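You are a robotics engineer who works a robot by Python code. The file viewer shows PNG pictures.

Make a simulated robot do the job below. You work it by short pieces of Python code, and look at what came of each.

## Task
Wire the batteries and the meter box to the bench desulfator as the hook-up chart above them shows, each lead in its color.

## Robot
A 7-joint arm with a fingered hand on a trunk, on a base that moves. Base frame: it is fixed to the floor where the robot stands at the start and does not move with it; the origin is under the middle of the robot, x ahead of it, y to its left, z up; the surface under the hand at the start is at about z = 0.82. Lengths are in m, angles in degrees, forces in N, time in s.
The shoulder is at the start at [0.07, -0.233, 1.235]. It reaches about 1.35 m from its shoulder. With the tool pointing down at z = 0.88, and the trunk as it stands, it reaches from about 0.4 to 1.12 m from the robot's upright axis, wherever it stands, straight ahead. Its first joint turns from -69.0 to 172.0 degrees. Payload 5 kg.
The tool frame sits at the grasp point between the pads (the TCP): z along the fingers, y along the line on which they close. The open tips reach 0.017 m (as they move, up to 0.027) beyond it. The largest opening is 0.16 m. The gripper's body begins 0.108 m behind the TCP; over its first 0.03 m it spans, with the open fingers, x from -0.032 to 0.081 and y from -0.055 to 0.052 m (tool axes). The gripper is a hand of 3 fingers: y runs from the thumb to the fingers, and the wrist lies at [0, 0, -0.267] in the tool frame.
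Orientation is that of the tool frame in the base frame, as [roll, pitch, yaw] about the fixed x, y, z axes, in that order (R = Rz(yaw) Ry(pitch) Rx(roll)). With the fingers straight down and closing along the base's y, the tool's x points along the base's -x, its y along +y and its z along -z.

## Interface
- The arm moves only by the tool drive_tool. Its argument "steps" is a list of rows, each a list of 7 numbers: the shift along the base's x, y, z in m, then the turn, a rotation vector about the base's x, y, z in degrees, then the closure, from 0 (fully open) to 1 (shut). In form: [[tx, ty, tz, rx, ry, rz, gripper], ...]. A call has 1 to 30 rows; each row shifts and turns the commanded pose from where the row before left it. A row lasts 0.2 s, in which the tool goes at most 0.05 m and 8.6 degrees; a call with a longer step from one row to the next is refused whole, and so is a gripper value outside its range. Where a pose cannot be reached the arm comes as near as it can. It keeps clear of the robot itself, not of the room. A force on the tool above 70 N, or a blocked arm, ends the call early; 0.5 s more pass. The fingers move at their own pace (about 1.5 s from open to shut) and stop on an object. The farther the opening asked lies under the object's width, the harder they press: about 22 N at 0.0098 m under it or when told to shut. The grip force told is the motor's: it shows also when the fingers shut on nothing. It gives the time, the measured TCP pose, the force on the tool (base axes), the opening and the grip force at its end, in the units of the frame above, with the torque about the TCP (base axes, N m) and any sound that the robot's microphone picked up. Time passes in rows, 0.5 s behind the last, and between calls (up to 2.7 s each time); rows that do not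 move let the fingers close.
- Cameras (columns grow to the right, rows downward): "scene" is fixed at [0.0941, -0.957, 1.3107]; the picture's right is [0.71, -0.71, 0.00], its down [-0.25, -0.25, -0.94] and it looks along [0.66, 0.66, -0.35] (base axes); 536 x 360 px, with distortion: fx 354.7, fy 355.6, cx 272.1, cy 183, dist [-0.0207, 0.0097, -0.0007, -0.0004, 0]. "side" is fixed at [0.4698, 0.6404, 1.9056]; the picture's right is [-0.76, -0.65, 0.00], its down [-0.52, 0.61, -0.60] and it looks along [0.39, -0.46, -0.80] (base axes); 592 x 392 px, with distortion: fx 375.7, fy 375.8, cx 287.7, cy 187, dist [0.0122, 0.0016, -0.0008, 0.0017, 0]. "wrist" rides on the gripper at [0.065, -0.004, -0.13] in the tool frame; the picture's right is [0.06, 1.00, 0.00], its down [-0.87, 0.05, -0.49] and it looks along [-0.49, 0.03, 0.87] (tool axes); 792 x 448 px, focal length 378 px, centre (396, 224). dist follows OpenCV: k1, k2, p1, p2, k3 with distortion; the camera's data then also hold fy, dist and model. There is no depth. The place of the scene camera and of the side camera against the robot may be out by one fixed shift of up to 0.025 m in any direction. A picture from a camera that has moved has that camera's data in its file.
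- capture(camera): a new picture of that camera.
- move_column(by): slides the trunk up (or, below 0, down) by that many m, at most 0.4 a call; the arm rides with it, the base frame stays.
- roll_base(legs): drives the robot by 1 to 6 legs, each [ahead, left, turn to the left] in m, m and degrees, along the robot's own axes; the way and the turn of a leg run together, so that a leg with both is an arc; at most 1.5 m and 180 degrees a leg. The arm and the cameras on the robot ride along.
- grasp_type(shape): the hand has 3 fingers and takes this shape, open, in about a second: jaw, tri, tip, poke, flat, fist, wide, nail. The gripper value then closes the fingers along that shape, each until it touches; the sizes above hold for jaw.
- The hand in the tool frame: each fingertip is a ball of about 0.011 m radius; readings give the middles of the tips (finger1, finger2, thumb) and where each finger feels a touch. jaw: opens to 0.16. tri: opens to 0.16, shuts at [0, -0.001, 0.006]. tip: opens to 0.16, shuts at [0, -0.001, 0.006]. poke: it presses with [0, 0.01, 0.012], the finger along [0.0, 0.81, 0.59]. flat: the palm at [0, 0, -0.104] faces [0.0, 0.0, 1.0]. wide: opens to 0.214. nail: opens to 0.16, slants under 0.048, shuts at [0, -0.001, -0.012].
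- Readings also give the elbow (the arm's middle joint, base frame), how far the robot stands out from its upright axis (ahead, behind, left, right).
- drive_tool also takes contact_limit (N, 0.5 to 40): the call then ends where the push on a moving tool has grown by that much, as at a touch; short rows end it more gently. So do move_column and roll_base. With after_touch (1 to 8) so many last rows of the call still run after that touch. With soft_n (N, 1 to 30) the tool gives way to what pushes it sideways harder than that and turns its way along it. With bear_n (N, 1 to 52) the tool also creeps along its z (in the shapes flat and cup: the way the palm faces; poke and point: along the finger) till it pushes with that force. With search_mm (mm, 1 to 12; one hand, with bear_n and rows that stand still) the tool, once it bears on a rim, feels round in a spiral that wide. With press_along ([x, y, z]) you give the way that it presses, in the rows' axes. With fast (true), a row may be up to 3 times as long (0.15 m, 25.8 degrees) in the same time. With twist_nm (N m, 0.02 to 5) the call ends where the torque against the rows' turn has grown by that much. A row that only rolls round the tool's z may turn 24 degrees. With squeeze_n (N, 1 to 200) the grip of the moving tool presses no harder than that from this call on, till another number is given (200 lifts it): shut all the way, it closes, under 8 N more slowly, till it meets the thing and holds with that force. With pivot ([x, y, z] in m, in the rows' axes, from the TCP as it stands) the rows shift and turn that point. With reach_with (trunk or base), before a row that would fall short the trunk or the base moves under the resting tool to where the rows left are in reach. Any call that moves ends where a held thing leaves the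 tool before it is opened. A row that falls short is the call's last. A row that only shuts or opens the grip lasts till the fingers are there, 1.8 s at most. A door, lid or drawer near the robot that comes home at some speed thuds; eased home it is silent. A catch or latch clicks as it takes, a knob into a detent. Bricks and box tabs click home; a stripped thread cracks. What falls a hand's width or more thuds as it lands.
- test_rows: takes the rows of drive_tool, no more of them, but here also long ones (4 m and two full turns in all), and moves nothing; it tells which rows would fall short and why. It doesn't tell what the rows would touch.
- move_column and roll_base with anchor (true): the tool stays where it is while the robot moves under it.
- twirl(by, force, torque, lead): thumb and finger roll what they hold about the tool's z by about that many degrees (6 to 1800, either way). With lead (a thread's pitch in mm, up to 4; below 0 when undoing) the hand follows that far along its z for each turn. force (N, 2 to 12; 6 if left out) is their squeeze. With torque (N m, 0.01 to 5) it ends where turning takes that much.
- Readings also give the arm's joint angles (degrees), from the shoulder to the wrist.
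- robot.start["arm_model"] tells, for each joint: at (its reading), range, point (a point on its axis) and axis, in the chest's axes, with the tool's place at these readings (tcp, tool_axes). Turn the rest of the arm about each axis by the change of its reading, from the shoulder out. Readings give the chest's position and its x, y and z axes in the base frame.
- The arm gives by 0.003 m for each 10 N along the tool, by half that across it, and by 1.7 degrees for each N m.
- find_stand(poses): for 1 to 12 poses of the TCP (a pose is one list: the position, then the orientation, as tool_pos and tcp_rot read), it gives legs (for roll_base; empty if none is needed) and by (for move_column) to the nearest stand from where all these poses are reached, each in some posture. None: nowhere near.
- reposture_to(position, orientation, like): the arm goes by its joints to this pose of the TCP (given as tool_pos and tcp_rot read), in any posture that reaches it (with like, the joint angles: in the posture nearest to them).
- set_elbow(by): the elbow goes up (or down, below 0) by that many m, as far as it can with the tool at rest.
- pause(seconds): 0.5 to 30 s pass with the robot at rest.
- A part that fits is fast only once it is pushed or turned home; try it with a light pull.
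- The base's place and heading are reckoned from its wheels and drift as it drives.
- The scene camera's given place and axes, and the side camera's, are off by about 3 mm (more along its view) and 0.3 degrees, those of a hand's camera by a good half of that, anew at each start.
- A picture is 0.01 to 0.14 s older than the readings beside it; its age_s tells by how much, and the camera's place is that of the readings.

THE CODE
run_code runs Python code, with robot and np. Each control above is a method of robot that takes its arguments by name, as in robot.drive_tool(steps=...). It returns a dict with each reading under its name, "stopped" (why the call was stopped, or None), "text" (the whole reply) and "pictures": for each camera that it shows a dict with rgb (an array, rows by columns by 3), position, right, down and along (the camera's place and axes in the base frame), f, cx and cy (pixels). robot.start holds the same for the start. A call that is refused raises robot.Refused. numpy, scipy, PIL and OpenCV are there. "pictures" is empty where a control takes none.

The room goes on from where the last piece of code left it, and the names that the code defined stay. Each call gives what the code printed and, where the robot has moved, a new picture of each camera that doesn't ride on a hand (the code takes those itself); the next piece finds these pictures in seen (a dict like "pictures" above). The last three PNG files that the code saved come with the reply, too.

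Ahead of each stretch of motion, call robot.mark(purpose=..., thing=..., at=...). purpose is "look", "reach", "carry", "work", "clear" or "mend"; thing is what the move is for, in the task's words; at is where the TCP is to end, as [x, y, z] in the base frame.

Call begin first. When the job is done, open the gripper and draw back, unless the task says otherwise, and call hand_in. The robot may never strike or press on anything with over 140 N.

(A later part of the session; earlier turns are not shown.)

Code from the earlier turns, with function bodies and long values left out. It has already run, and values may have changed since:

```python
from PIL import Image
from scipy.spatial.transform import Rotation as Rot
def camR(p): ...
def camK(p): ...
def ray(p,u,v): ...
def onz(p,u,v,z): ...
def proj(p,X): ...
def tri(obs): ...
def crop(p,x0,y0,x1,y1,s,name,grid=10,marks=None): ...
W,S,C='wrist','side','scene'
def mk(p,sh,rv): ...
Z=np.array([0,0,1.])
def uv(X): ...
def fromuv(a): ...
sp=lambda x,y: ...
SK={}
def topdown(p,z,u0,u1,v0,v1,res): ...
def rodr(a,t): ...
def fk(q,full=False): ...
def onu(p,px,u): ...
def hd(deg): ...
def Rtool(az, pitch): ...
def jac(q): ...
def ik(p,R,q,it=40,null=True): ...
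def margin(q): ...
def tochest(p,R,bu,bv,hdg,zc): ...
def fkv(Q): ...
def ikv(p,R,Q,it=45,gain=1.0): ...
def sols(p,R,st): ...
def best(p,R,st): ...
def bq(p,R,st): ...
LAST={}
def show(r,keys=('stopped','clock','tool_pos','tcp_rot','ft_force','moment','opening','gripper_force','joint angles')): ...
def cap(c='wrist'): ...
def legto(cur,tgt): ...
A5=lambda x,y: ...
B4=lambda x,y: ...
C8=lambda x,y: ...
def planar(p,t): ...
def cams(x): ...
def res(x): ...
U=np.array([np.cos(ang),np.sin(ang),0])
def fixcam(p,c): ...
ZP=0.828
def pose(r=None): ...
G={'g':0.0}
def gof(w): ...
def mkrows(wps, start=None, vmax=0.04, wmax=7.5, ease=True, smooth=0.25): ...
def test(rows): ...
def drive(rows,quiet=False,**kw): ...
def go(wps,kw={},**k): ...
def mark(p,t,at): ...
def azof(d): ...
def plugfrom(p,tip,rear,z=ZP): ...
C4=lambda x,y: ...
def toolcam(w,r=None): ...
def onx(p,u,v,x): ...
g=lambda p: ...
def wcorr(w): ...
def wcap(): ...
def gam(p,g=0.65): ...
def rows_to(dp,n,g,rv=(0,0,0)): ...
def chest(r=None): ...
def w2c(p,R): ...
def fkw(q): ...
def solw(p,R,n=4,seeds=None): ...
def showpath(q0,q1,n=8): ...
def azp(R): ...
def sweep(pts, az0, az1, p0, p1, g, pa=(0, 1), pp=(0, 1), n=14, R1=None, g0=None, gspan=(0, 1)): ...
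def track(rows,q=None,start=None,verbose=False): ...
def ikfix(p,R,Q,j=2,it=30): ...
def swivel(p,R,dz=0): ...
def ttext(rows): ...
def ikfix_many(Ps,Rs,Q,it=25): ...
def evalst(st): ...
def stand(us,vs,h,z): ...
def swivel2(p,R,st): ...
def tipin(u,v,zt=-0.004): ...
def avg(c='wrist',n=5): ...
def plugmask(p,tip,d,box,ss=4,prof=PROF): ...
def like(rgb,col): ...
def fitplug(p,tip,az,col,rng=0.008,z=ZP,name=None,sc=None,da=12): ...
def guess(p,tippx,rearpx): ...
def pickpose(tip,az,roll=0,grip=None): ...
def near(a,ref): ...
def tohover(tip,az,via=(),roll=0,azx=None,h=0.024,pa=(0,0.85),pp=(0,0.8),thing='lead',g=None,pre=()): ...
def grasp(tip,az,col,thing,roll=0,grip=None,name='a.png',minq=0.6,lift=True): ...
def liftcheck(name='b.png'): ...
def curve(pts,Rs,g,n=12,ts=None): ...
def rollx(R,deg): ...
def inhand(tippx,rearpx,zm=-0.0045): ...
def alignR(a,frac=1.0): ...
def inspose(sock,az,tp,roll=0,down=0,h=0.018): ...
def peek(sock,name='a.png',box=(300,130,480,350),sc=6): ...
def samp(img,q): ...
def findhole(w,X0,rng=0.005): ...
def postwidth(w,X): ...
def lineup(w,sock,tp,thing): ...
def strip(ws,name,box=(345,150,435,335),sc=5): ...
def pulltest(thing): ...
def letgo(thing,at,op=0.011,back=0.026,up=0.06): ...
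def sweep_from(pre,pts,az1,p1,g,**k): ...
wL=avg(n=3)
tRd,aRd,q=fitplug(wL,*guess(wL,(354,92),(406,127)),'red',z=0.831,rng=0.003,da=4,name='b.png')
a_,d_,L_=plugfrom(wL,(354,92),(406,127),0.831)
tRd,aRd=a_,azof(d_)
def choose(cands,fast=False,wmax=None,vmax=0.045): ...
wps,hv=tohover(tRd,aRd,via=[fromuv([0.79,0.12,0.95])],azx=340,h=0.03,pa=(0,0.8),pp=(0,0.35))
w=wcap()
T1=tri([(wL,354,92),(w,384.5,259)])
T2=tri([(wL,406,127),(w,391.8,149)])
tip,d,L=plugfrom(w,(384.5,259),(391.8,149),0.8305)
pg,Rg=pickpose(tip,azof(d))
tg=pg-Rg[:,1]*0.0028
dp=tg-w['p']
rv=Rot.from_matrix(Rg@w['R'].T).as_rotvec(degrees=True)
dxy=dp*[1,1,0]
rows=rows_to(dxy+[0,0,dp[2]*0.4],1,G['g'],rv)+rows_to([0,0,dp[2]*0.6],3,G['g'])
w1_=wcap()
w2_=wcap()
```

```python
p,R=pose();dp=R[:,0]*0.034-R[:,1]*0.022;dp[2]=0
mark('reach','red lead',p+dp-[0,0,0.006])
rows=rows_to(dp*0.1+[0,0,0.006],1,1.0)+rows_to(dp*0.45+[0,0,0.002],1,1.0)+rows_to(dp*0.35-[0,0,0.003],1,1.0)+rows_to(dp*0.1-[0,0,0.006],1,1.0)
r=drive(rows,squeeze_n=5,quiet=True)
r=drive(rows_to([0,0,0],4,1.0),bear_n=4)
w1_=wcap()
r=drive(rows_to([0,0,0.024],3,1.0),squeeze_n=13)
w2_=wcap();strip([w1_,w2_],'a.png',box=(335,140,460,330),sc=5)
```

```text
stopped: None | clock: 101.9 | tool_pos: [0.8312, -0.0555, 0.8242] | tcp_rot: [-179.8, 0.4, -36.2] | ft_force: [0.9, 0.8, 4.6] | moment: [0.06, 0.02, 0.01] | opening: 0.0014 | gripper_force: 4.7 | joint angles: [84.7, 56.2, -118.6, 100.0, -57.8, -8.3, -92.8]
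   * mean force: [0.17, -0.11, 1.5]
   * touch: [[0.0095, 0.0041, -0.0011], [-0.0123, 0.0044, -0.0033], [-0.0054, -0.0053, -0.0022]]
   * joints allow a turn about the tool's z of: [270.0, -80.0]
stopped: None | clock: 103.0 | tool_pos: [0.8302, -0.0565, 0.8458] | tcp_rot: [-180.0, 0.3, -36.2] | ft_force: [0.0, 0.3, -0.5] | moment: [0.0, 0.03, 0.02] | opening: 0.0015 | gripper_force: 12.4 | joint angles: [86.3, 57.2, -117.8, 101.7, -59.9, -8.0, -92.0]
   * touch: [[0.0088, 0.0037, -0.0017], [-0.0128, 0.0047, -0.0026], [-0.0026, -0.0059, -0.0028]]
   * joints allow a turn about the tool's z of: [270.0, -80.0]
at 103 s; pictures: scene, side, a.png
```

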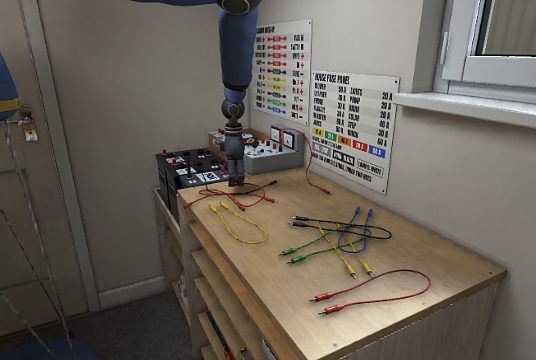

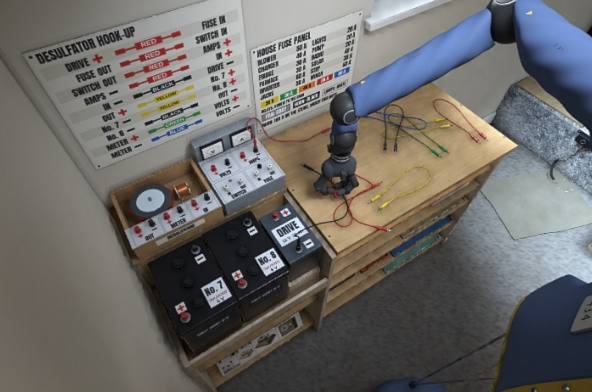

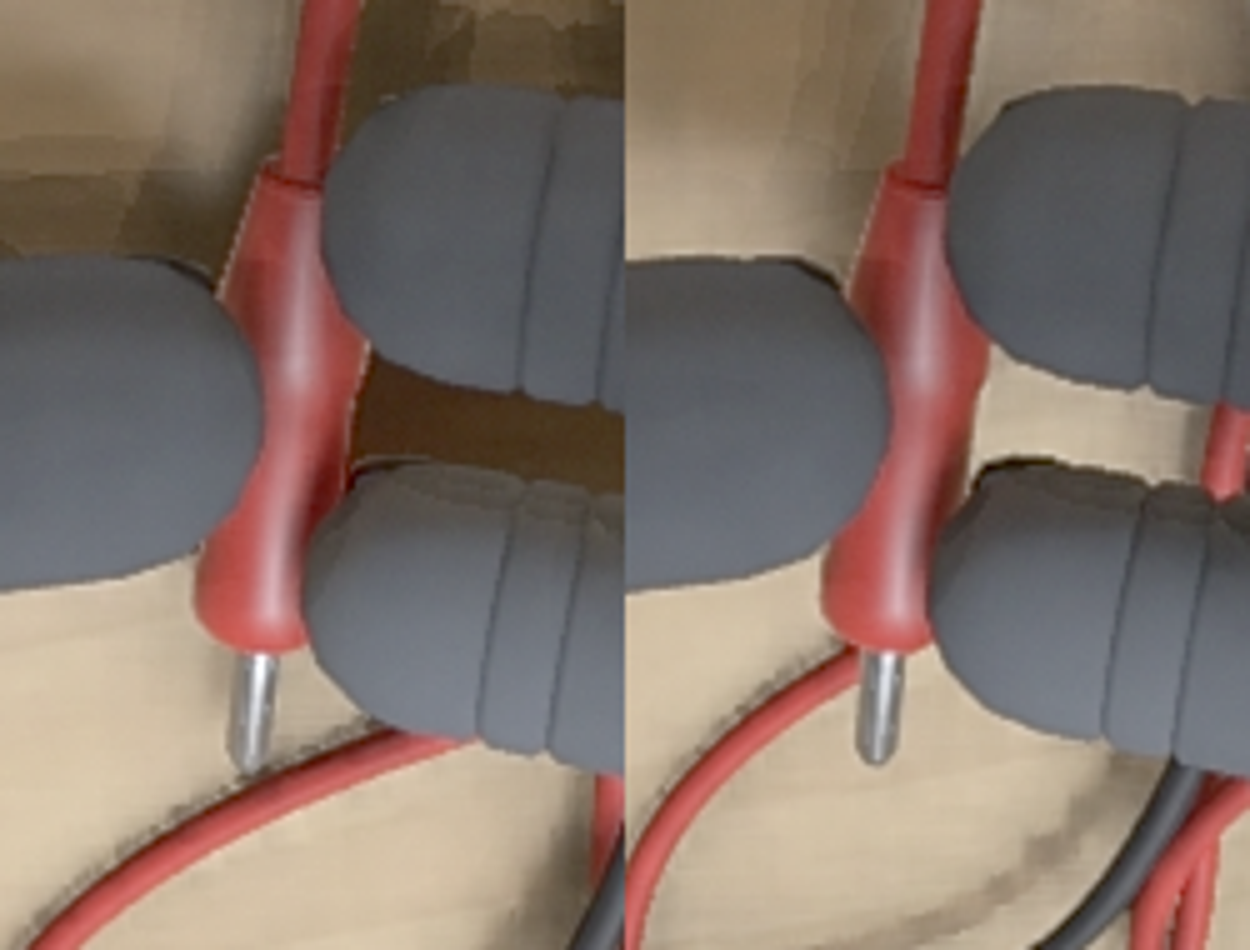

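```python
def lean(R,azl,deg):
    # tip the fingers' direction toward bench azimuth azl
    return Rot.from_rotvec(np.cross(-Z,hd(azl))*np.radians(deg)).as_matrix()@R
p,R=pose()
AP=fromuv([1.05,-0.03,1.30])
c=[curve([p,fromuv([0.83,0.16,1.0]),fromuv([0.93,0.07,1.15]),AP],[R,Rtool(280,0),lean(Rtool(200,0),0,l1),lean(Rtool(125,0),15,l2),Rtool(az_,58)],1.0,n=24,ts=[0,0.2,0.42,0.66,1]) for l1,l2,az_ in [(15,35,55),(20,45,45)]]
rows=choose(c,fast=True,vmax=0.035);mark('carry','red lead',AP);r=drive(rows,fast=True)
sA=avg('side',3);cA=cap('scene')
crop(gam(sA,0.8),255,95,425,260,7,'a.png')
crop(gam(cA,0.7),175,20,400,230,6,'b.png')
```

```text
0 25 [102.  92. -98.  90. -41.  25. 162.] 10.1 0.0 every row is in reach
1 25 [102.  94. -98.  96. -38.  14. 170.] 1.5 0.0 every row is in reach
-> take 0
stopped: None | clock: 108.6 | tool_pos: [0.9904, -0.3511, 1.2987] | tcp_rot: [-179.8, -58.2, 37.4] | ft_force: [0.1, -0.1, -0.5] | moment: [-0.04, -0.02, 0.01] | opening: 0.0015 | gripper_force: 13.2 | joint angles: [91.1, 92.6, -86.5, 90.5, -40.5, 25.5, 162.3]
   * touch: [[0.0095, 0.0036, -0.0014], [-0.0115, 0.0049, -0.0011], [-0.0018, -0.0062, -0.0015]]
   * joints allow a turn about the tool's z of: [10.0, -330.0]
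at 109 s; pictures: scene, side, a.png, b.png
```

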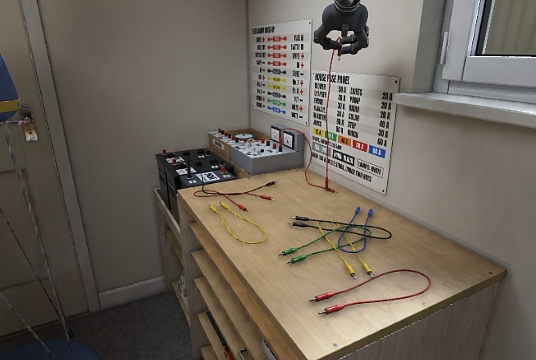

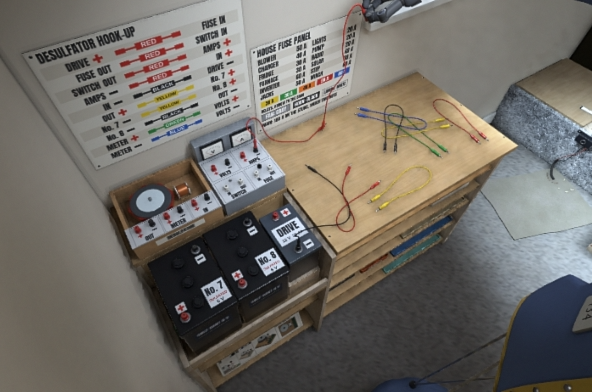

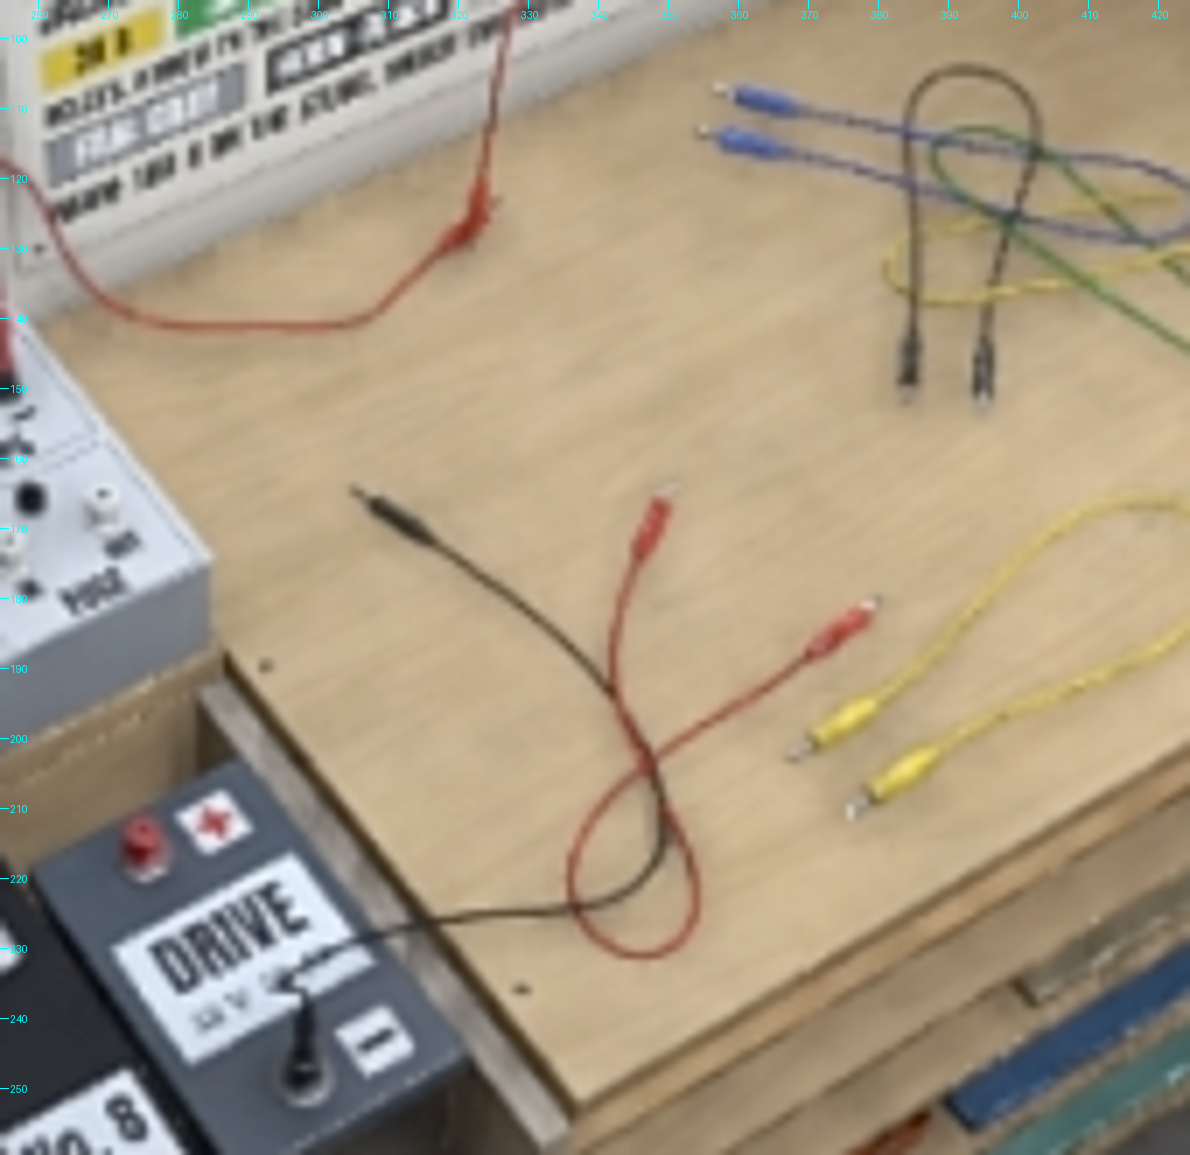

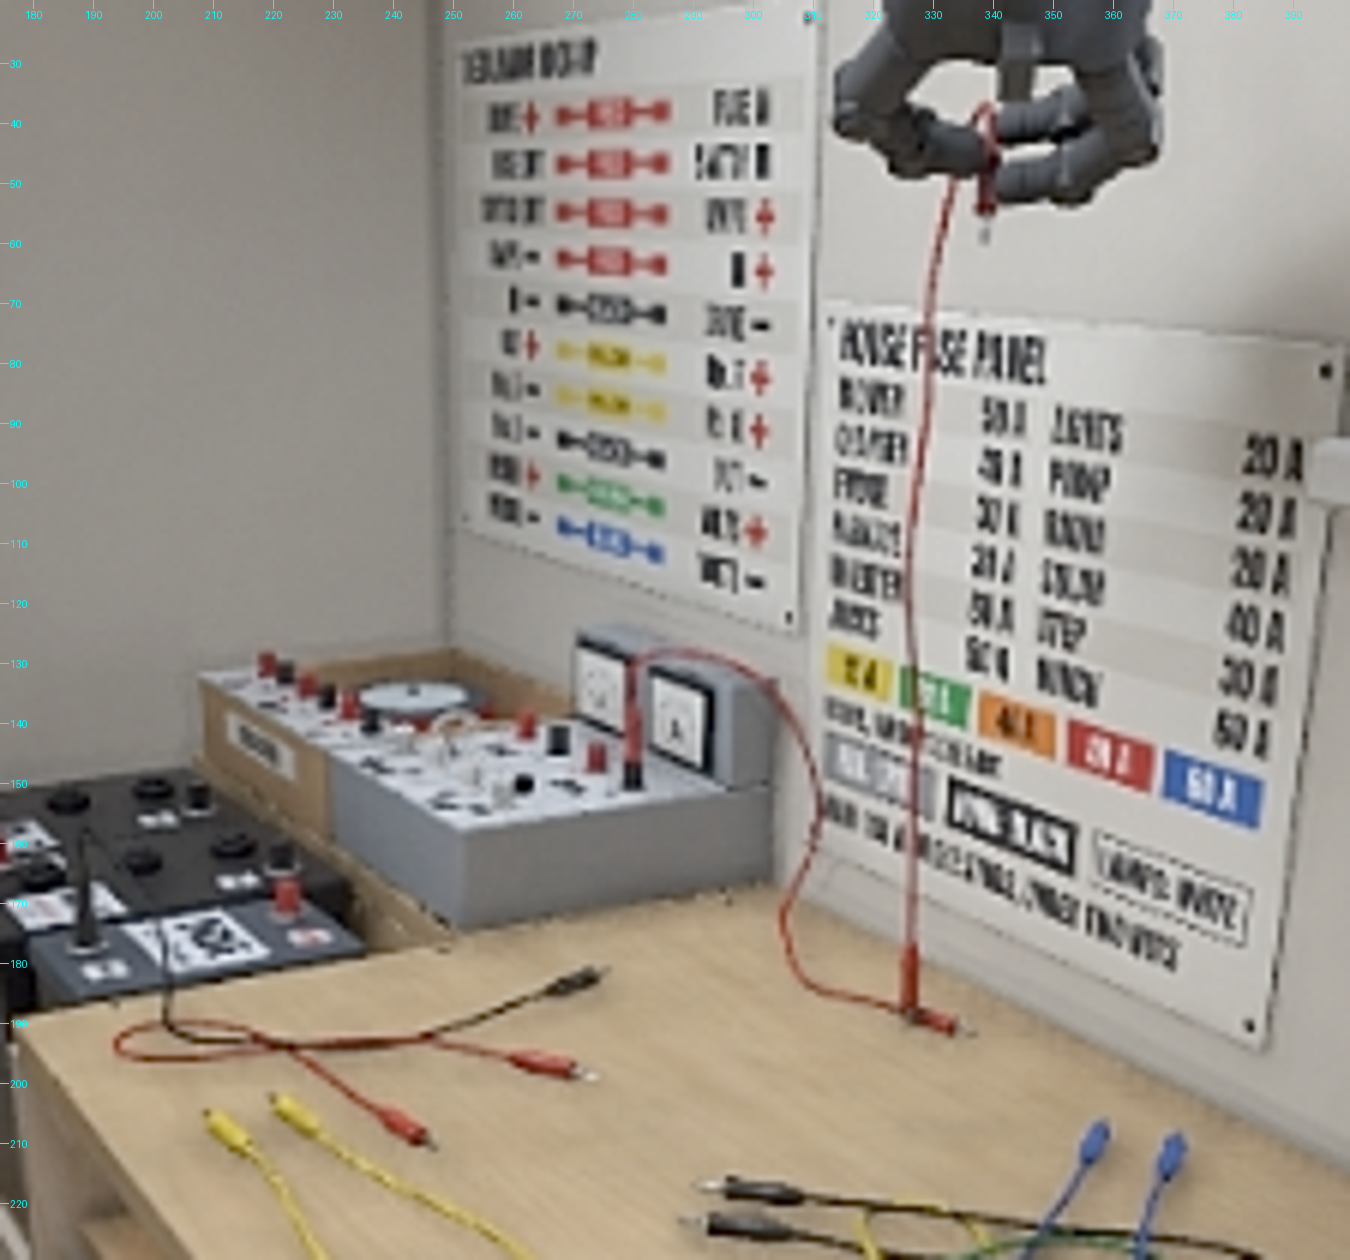

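```python
w3_=wcap();strip([w2_,w3_],'a.png',box=(345,150,435,310),sc=7)
print(tri([(sA,323,125),(fixcam(cA,C),326,183)]),uv(tri([(sA,323,125),(fixcam(cA,C),326,183)])[0]))
```

```text
(array([ 1.0518, -0.2923,  0.8538]), [0.0005, 0.0005]) [1.0908 0.0437 0.8538]
at 109 s; pictures: a.png
```

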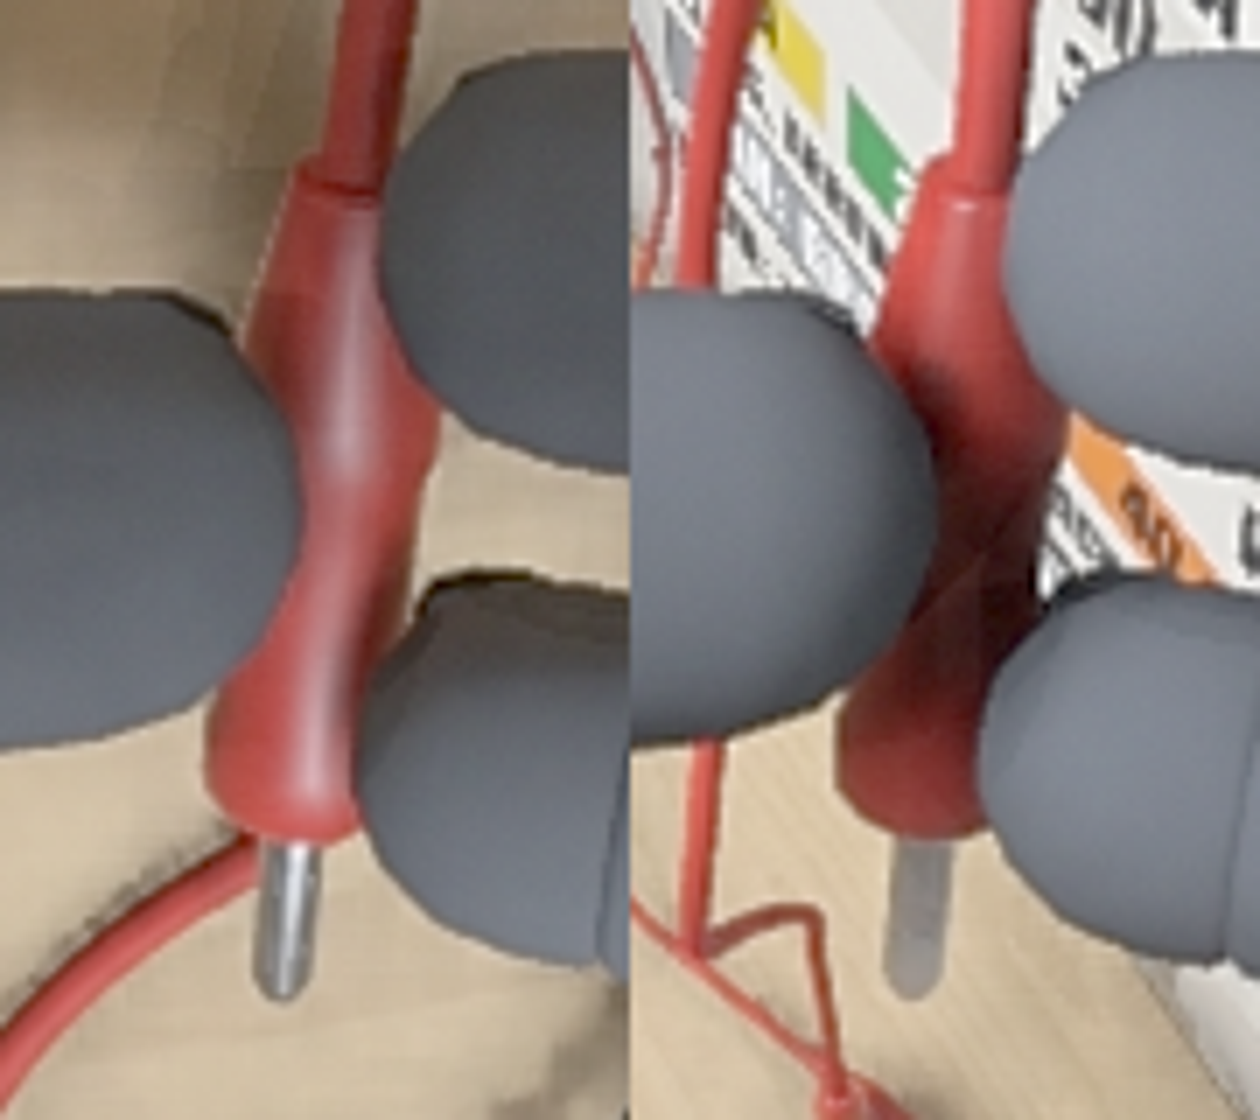

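```python
tp,ax=inhand((384.9,292.4),(395.5,173),zm=-0.003)
pi_,Ri=inspose(SK['A+'],-2,tp,roll=-1.5,down=6,h=0.018);print(uv(Ri@ax))
p,R=pose()
c=[curve([p,fromuv([0.95,-0.04,1.31]),fromuv([0.95,0.06,1.21]),fromuv([1.03,0.28,1.10]),pi_+[0,0,0.045]-U*0.008,pi_],[R,Rtool(a1,65),Rtool(a2,80),Ri,Ri],1.0,n=20,ts=[0,0.3,0.6,0.88,1]) for a1,a2 in [(50,25),(55,35)]]
rows=choose(c,vmax=0.04);mark('carry','red lead',pi_);r=drive(rows)
w=peek('A+');Image.fromarray(gam(w,0.8)['rgb']).save('b.png')
```

```text
tip [-0.0394 -0.0016 -0.0031] skew y -1.2  z -0.2 deg
[-0.1085 -0.0011 -0.9941]
0 20 [ 49.  36. -86.  79.  65. -57. 134.] 0.6 0.0 every row is in reach
1 20 [ 48.  36. -85.  80.  65. -57. 134.] 1.7 0.0 every row is in reach
-> take 1
stopped: None | clock: 113.6 | tool_pos: [1.1547, 0.054, 0.9762] | tcp_rot: [166.3, -83.8, -6.4] | ft_force: [0.3, 0.8, 0.2] | moment: [0.01, 0.0, -0.01] | opening: 0.0008 | gripper_force: 12.6 | joint angles: [57.4, 37.1, -101.1, 80.5, 67.5, -64.7, 141.6]
   * touch: [[0.0093, 0.0033, -0.0012], [-0.0133, 0.0042, -0.0018], [-0.0037, -0.0053, -0.0011]]
   * joints allow a turn about the tool's z of: [90.0, -360.0]
at 114 s; pictures: scene, side, a.png, b.png
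```

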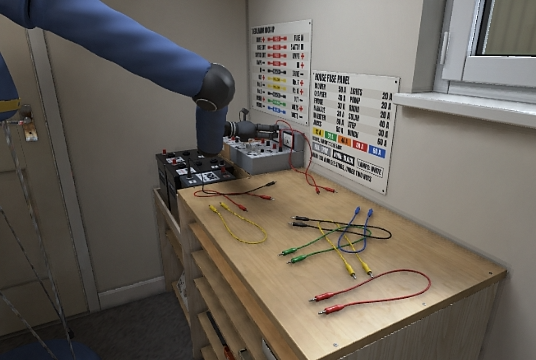

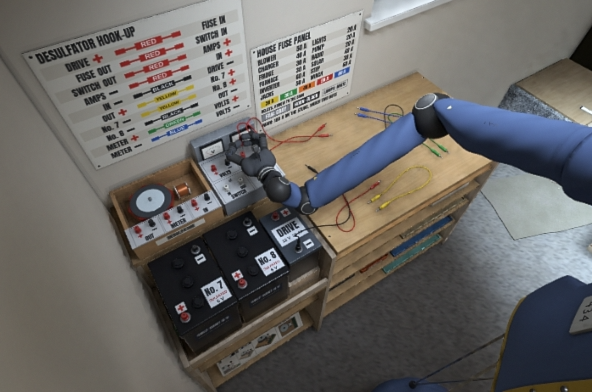

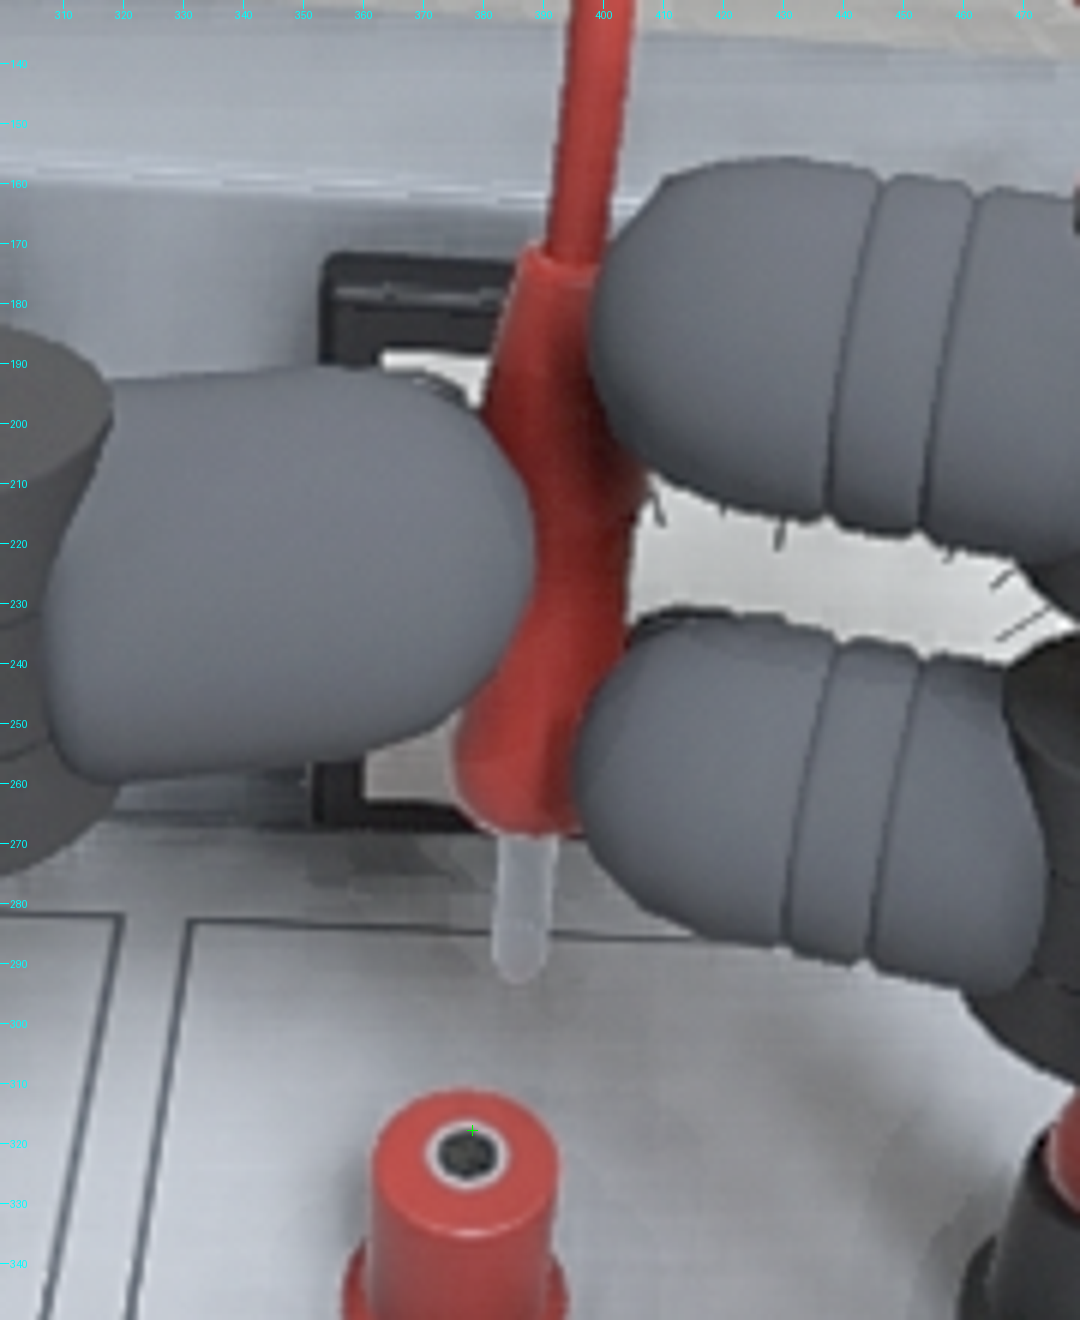

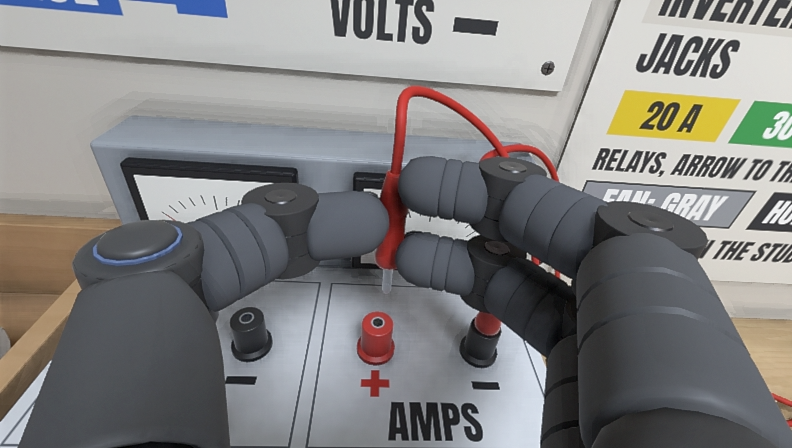

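```python
def snapped(r): return 'snap' in str(r.get('heard',''))
def insert(w,sock,tp,ax,thing,name='a.png',extra=(0,0,0)):
    rows=lineup(w,sock,tp,thing)
    rows[0][:3]=[float(a+b) for a,b in zip(rows[0][:3],extra)]
    drive(rows,quiet=True);ws=[wcap()]
    aw=w['R']@ax;side=aw*[1,1,0]
    r=drive(rows_to(side*0.004+[0,0,-0.008],3,1.0),contact_limit=6);ws.append(wcap())
    if r['stopped']: strip(ws,name);print('NOT IN');return False
    r=drive(rows_to(side*0.018+[0,0,-0.009],3,1.0)+rows_to([0,0,-0.0125],5,1.0),contact_limit=17,squeeze_n=17);ws.append(wcap())
    ok=snapped(r)
    if not ok and not r['stopped'] and r['ft_force'][2]<15:
        r=drive(rows_to([0,0,-0.004],3,1.0),contact_limit=10);ok=snapped(r);ws.append(wcap())
    strip(ws,name,sc=4);print('SNAP' if ok else 'NO SNAP');return ok
tp,ax=inhand((385.3,293.3),(395.3,173),zm=-0.003)
insert(w,'A+',tp,ax,'red lead')
```

```text
tip [-0.0395 -0.0014 -0.0036] skew y -1.0  z -0.9 deg
hole [-2.1  1.1  0. ] q 83 post [14.1   0.11] 0.11
shift [ -0.2   2.6 -15.7]
stopped: None | clock: 116.7 | tool_pos: [1.1527, 0.0571, 0.9526] | tcp_rot: [166.9, -83.8, -6.8] | ft_force: [0.0, 1.4, 1.2] | moment: [0.04, -0.03, 0.01] | opening: 0.0006 | gripper_force: 12.9 | joint angles: [56.3, 35.9, -101.5, 78.2, 66.9, -63.9, 143.6]
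   * touch: [[0.0097, 0.0041, -0.0022], [-0.0118, 0.0052, -0.0009], [-0.0051, -0.0067, -0.0002]]
   * joints allow a turn about the tool's z of: [90.0, -360.0]
stopped: None | clock: 118.6 | tool_pos: [1.1514, 0.058, 0.9363] | tcp_rot: [167.6, -83.9, -7.6] | ft_force: [0.0, 0.5, 14.0] | moment: [-0.01, 0.0, 0.0] | opening: 0.0 | gripper_force: 16.8 | joint angles: [55.2, 35.0, -101.5, 76.2, 66.6, -63.0, 145.0]
   * touch: [[0.0085, 0.0044, -0.0012], [-0.0169, 0.0054, 0.0005], [-0.0028, -0.0061, -0.0015]]
   * joints allow a turn about the tool's z of: [90.0, -360.0]
   * heard: snap
SNAP
at 119 s; pictures: scene, side, a.png
```

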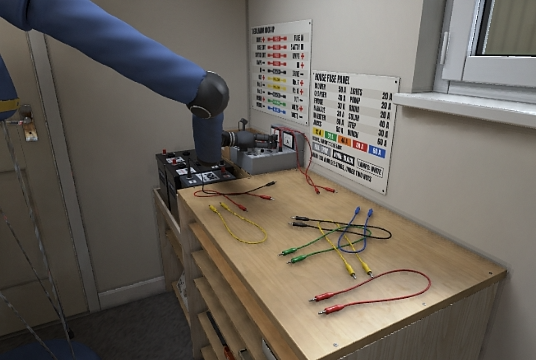

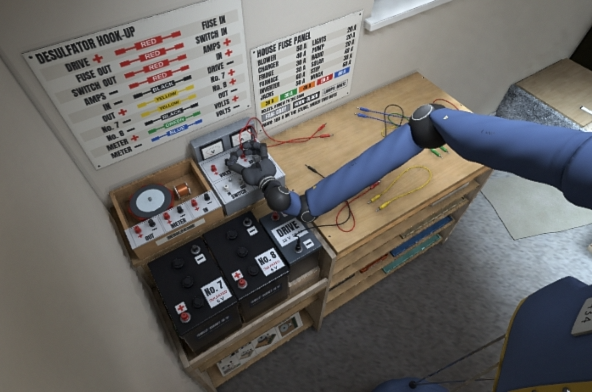

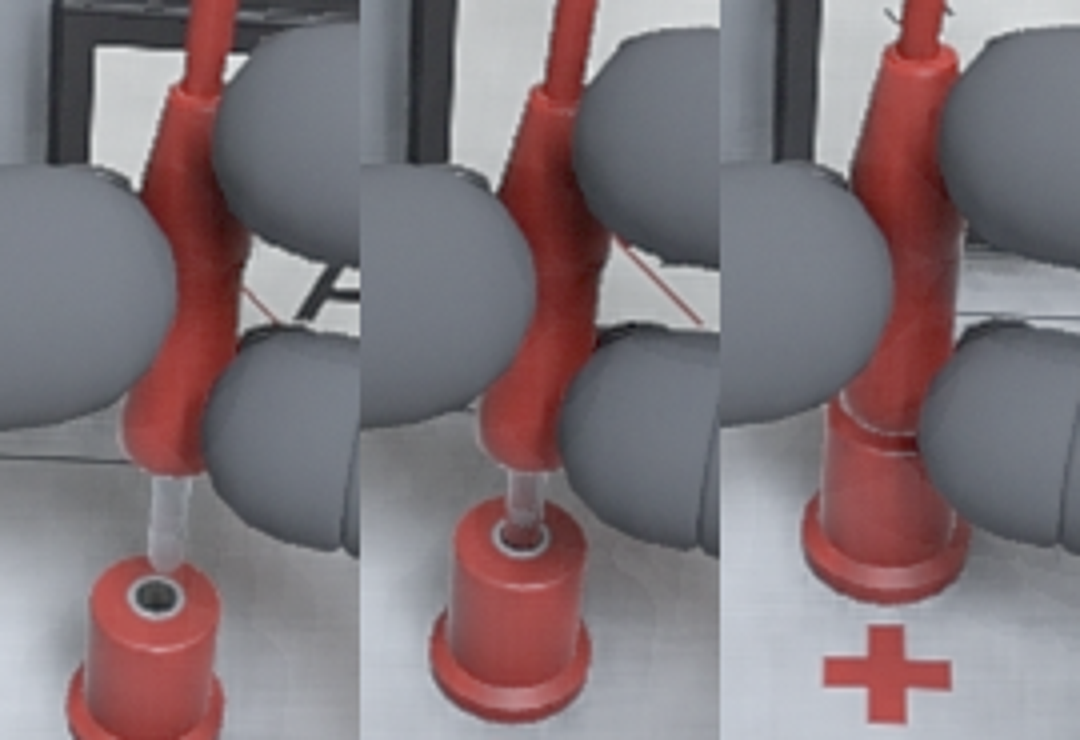

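```python
def pulltest(thing):
    mark('work',thing,pose()[0]);F=max(LAST['ft_force'][2],0);z0=pose()[0][2]
    up=F/1750+0.0022
    r=drive(rows_to([0,0,up],2,1.0),quiet=True);print('pull',r['ft_force'],'rose',round(pose()[0][2]-z0,4),r.get('heard'));return r
sA=avg('side',3)
tRf,aRf,q=fitplug(sA,*guess(sA,(350.5,163.5),(345.5,174.5)),'red',name='c.png');print(uv(tRf),aRf,q)
pulltest('red lead');wq=wcap()
OPEN=0.019
pg,_=pickpose(tRf,aRf)
pre=letgo('red lead',pg+[0,0,0.024])
c=[tohover(tRf,aRf,via=[fromuv([0.93,0.25,1.01])],azx=120,pre=pre,pa=pa,pp=pp)[0] for pa,pp in [((0,0.7),(0.1,0.85)),((0,0.6),(0.25,0.9))]]
rows=choose(c);r=drive(rows)
t_,a_=grasp(tRf,aRf,'red','red lead')
mark('carry','red lead',SK['FOUT']+[0,0,0.06])
r=drive(rows_to([0,0,0.024],3,1.0),squeeze_n=12)
w=wcap();strip([wq,w],'b.png',box=(345,150,435,310),sc=6)
```

```text
[0.9555 0.0765 0.828 ] -22.58214913398593 0.97
pull [1.0, 0.6, -5.9] rose 0.0022 None
0 29 [  86.   60. -118.   85.  -59.    1.   75.] 7.8 0.0 every row is in reach
1 30 [  87.   60. -119.   85.  -58.    1.   75.] 6.9 0.0 every row is in reach
-> take 0
stopped: None | clock: 128.3 | tool_pos: [0.9049, -0.1922, 0.8444] | tcp_rot: [-179.8, -0.1, 139.7] | ft_force: [-0.2, -0.3, 0.2] | moment: [0.02, 0.02, -0.04] | opening: 0.0174 | gripper_force: 0.0 | joint angles: [89.3, 59.5, -122.3, 86.5, -57.2, 1.2, 76.6]
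   * joints allow a turn about the tool's z of: [100.0, -250.0]
fit [0.9754 0.0792 0.828 ] -3.9 0.65 moved [19.8 -3.5]
Traceback (most recent call last):
  File "code65", line 14, in <module>
    t_,a_=grasp(tRf,aRf,'red','red lead')
          ~~~~~^^^^^^^^^^^^^^^^^^^^^^^^^^
  File "code44", line 22, in grasp
    drive(rows,quiet=True)
    ~~~~~^^^^^^^^^^^^^^^^^
  File "code16", line 36, in drive
    r=robot.drive_tool(steps=rows[i:i+30],**kw);G['g']=rows[min(i+29,len(rows)-1)][6]
Refused: row 1 steps farther than a row can; nothing moved
at 128 s; pictures: scene, side, c.png, a.png
```

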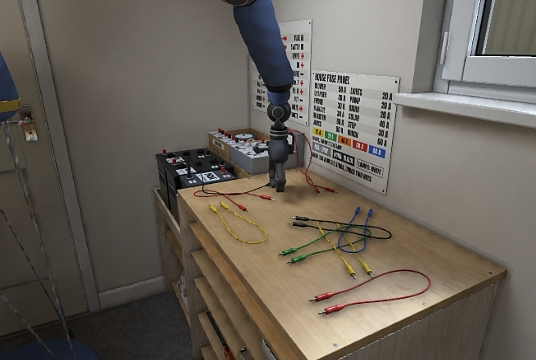

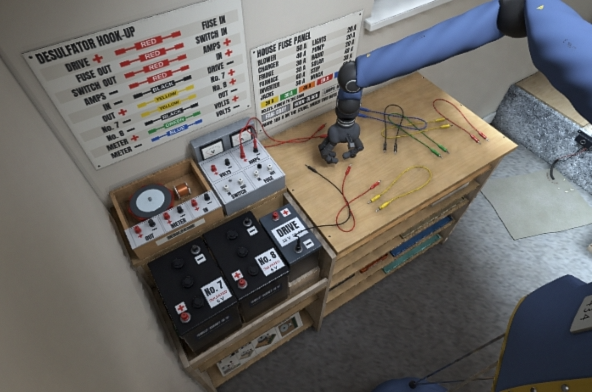

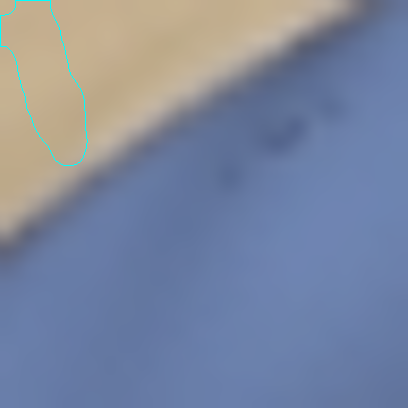

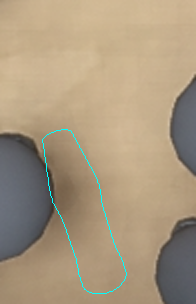

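```python
_fit=fitplug
def fitplug(p,tip,az,col,rng=0.008,z=ZP,name=None,sc=None,da=12):
    t_,a_,q=_fit(p,tip,az,col,rng,z,name,sc,da)
    pts=proj(p,[t_-hd(a_)*s_ for s_ in(0.022,0.03,0.04)]);c=np.array([p['rgb'][int(round(v)),int(round(u))] for u,v in pts]).mean(0)
    x=like(c[None],col)[0];ok=x>{'red':0.16,'yellow':0.17,'green':0.05,'blue':0.08,'black':-np.log(115)}[col]
    if not ok or np.linalg.norm((t_-tip)[:2])>rng*2.2+0.004 or abs(a_-az)>da*1.6+3: raise RuntimeError('fit rejected %s %s %s %s'%(c,x,(t_-tip)*1000,a_-az))
    return t_,a_,q
sA=avg('side',3)
tRf,aRf,q=fitplug(sA,*guess(sA,(350.5,163.5),(345.5,174.5)),'red',name='c.png');print(uv(tRf),aRf,q)
pg,Rg=pickpose(tRf,aRf);hv=pg+[0,0,0.024];mark('mend','red lead',hv)
r=go([(hv+[0,0,0.003],Rg,G['g'])])
t_,a_=grasp(tRf,aRf,'red','red lead')
mark('carry','red lead',SK['FOUT']+[0,0,0.06])
r=drive(rows_to([0,0,0.024],3,1.0),squeeze_n=12)
w=wcap();strip([wq,w],'b.png',box=(345,150,435,310),sc=6)
```

```text
[0.8893 0.0601 0.828 ] -56.39029825383405 0.97
stopped: None | clock: 130.2 | tool_pos: [0.8555, -0.1759, 0.8481] | tcp_rot: [-179.9, 0.2, 105.9] | ft_force: [0.5, 0.6, 0.0] | moment: [0.01, -0.05, 0.0] | opening: 0.0174 | gripper_force: 0.0 | joint angles: [87.2, 63.6, -118.4, 94.4, -59.3, -4.0, 113.2]
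   * joints allow a turn about the tool's z of: [60.0, -290.0]
fit [0.8911 0.0618 0.828 ] -55.1 0.75 moved [2.1 1. ]
stopped: None | clock: 133.3 | tool_pos: [0.8548, -0.1731, 0.8222] | tcp_rot: [179.9, 0.5, 106.7] | ft_force: [0.6, 1.1, 3.6] | moment: [-0.02, -0.01, 0.01] | opening: 0.0027 | gripper_force: 5.3 | joint angles: [84.6, 62.5, -118.4, 93.1, -57.1, -5.0, 112.2]
   * mean force: [0.14, 0.09, 0.9]
   * touch: [[0.011, 0.0031, -0.0043], [-0.0139, 0.0041, -0.006], [-0.0032, -0.006, -0.0032]]
   * joints allow a turn about the tool's z of: [60.0, -290.0]
stopped: None | clock: 134.6 | tool_pos: [0.854, -0.1739, 0.8445] | tcp_rot: [-180.0, 0.5, 106.7] | ft_force: [0.1, -0.6, -0.5] | moment: [-0.02, 0.01, -0.02] | opening: 0.0014 | gripper_force: 12.3 | joint angles: [86.0, 63.6, -117.4, 94.8, -59.4, -5.0, 112.6]
   * touch: [[0.0098, 0.003, -0.0021], [-0.0138, 0.0051, -0.0041], [-0.003, -0.0064, -0.0031]]
   * joints allow a turn about the tool's z of: [60.0, -290.0]
at 135 s; pictures: scene, side, c.png, a.png, b.png
```

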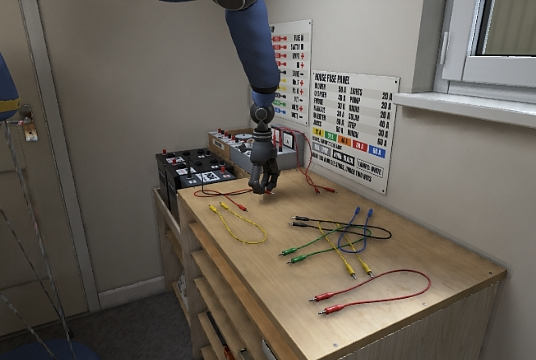

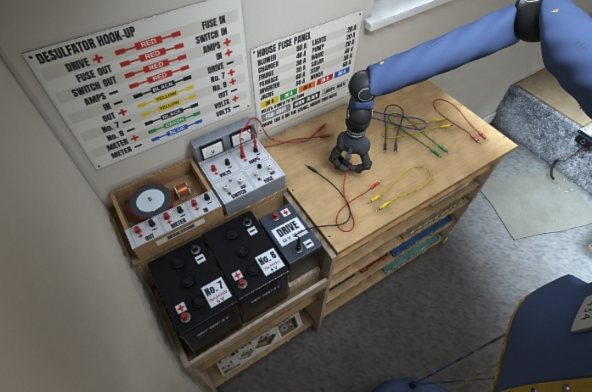

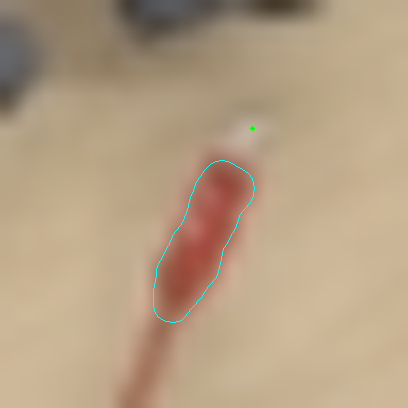

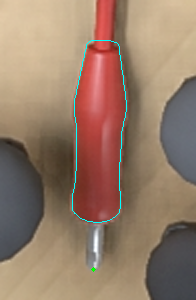

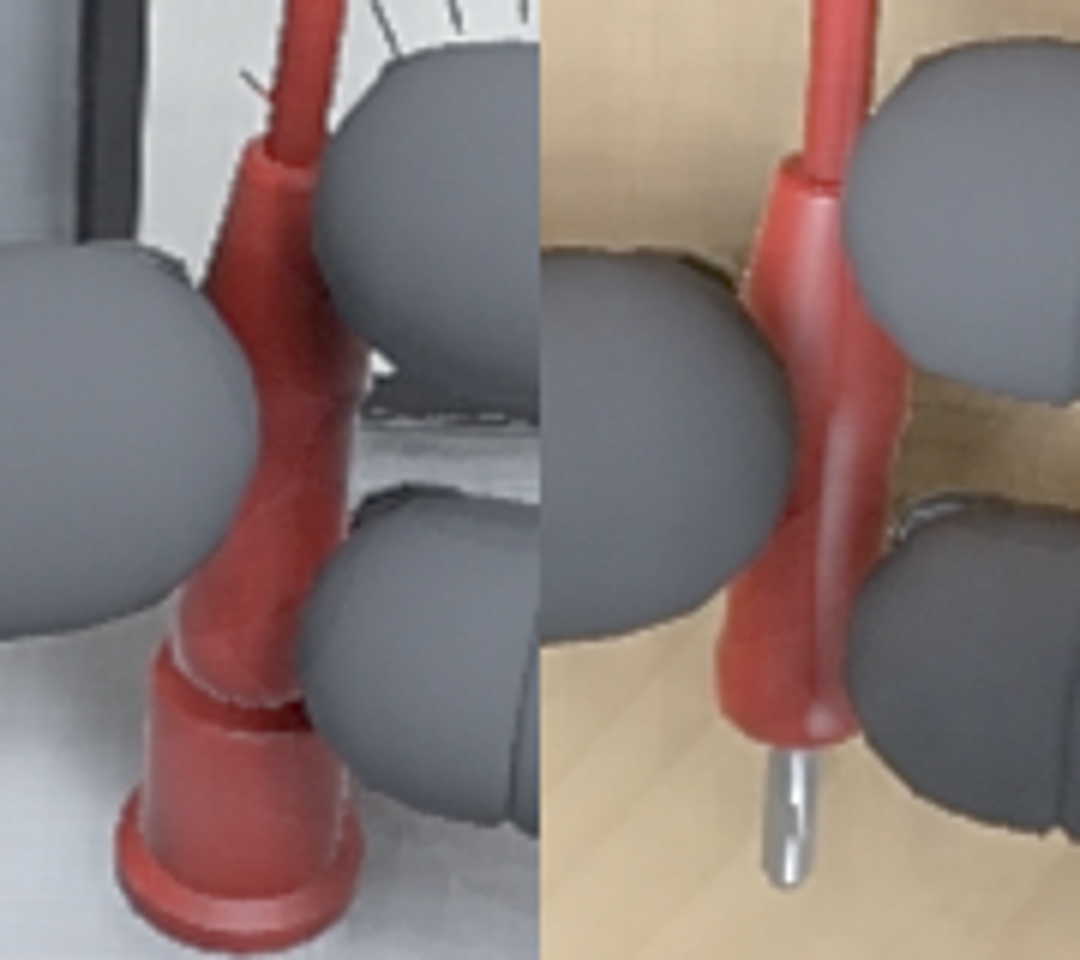

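```python
tp,ax=inhand((385.5,297.5),(394.3,177),zm=-0.004)
p,R=pose();a0,_=azp(R)
AP=fromuv([0.80,-0.04,1.315])
c=[curve([p,fromuv([0.87,0.03,0.98]),fromuv([0.84,-0.02,1.15]),AP],[R,lean(Rtool(a0-10,5),0,l1),lean(Rtool(85,25),0,l2),Rtool(az_,62)],1.0,n=16,ts=[0,0.3,0.62,1]) for l1,l2,az_ in [(15,30,45),(20,35,35),(15,30,55)]]
rows=choose(c,vmax=0.04);mark('carry','red lead',AP);r=drive(rows)
sA=avg('side',2)
crop(gam(sA,0.8),255,95,425,260,6,'a.png')
```

```text
tip [-0.0407 -0.0013 -0.0049] skew y -0.5  z -1.4 deg
0 17 [111. 120. -97. 126. -45.   9. 172.] 0.0 0.0061 every row is in reach
1 18 [116. 121. -98. 131. -47.  -3. 172.] 0.0 0.0441 would fall short: row 17 (row 17: joint 7 at its end (1 is at the shoulder); short by 0.006 m and 2.
2 17 [106. 118. -94. 121. -44.  21. 166.] 5.7 0.0 every row is in reach
-> take 2
stopped: None | clock: 139.2 | tool_pos: [0.7487, -0.2822, 1.3149] | tcp_rot: [179.2, -62.3, 37.9] | ft_force: [0.5, 0.0, 0.1] | moment: [0.01, 0.04, 0.02] | opening: 0.0011 | gripper_force: 11.6 | joint angles: [114.4, 118.4, -97.7, 121.4, -48.5, 19.7, 165.3]
   * touch: [[0.01, 0.0031, -0.0019], [-0.0132, 0.0057, -0.0043], [-0.0022, -0.0051, -0.003]]
   * joints allow a turn about the tool's z of: [10.0, -340.0]
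at 141 s; pictures: scene, side, a.png
```

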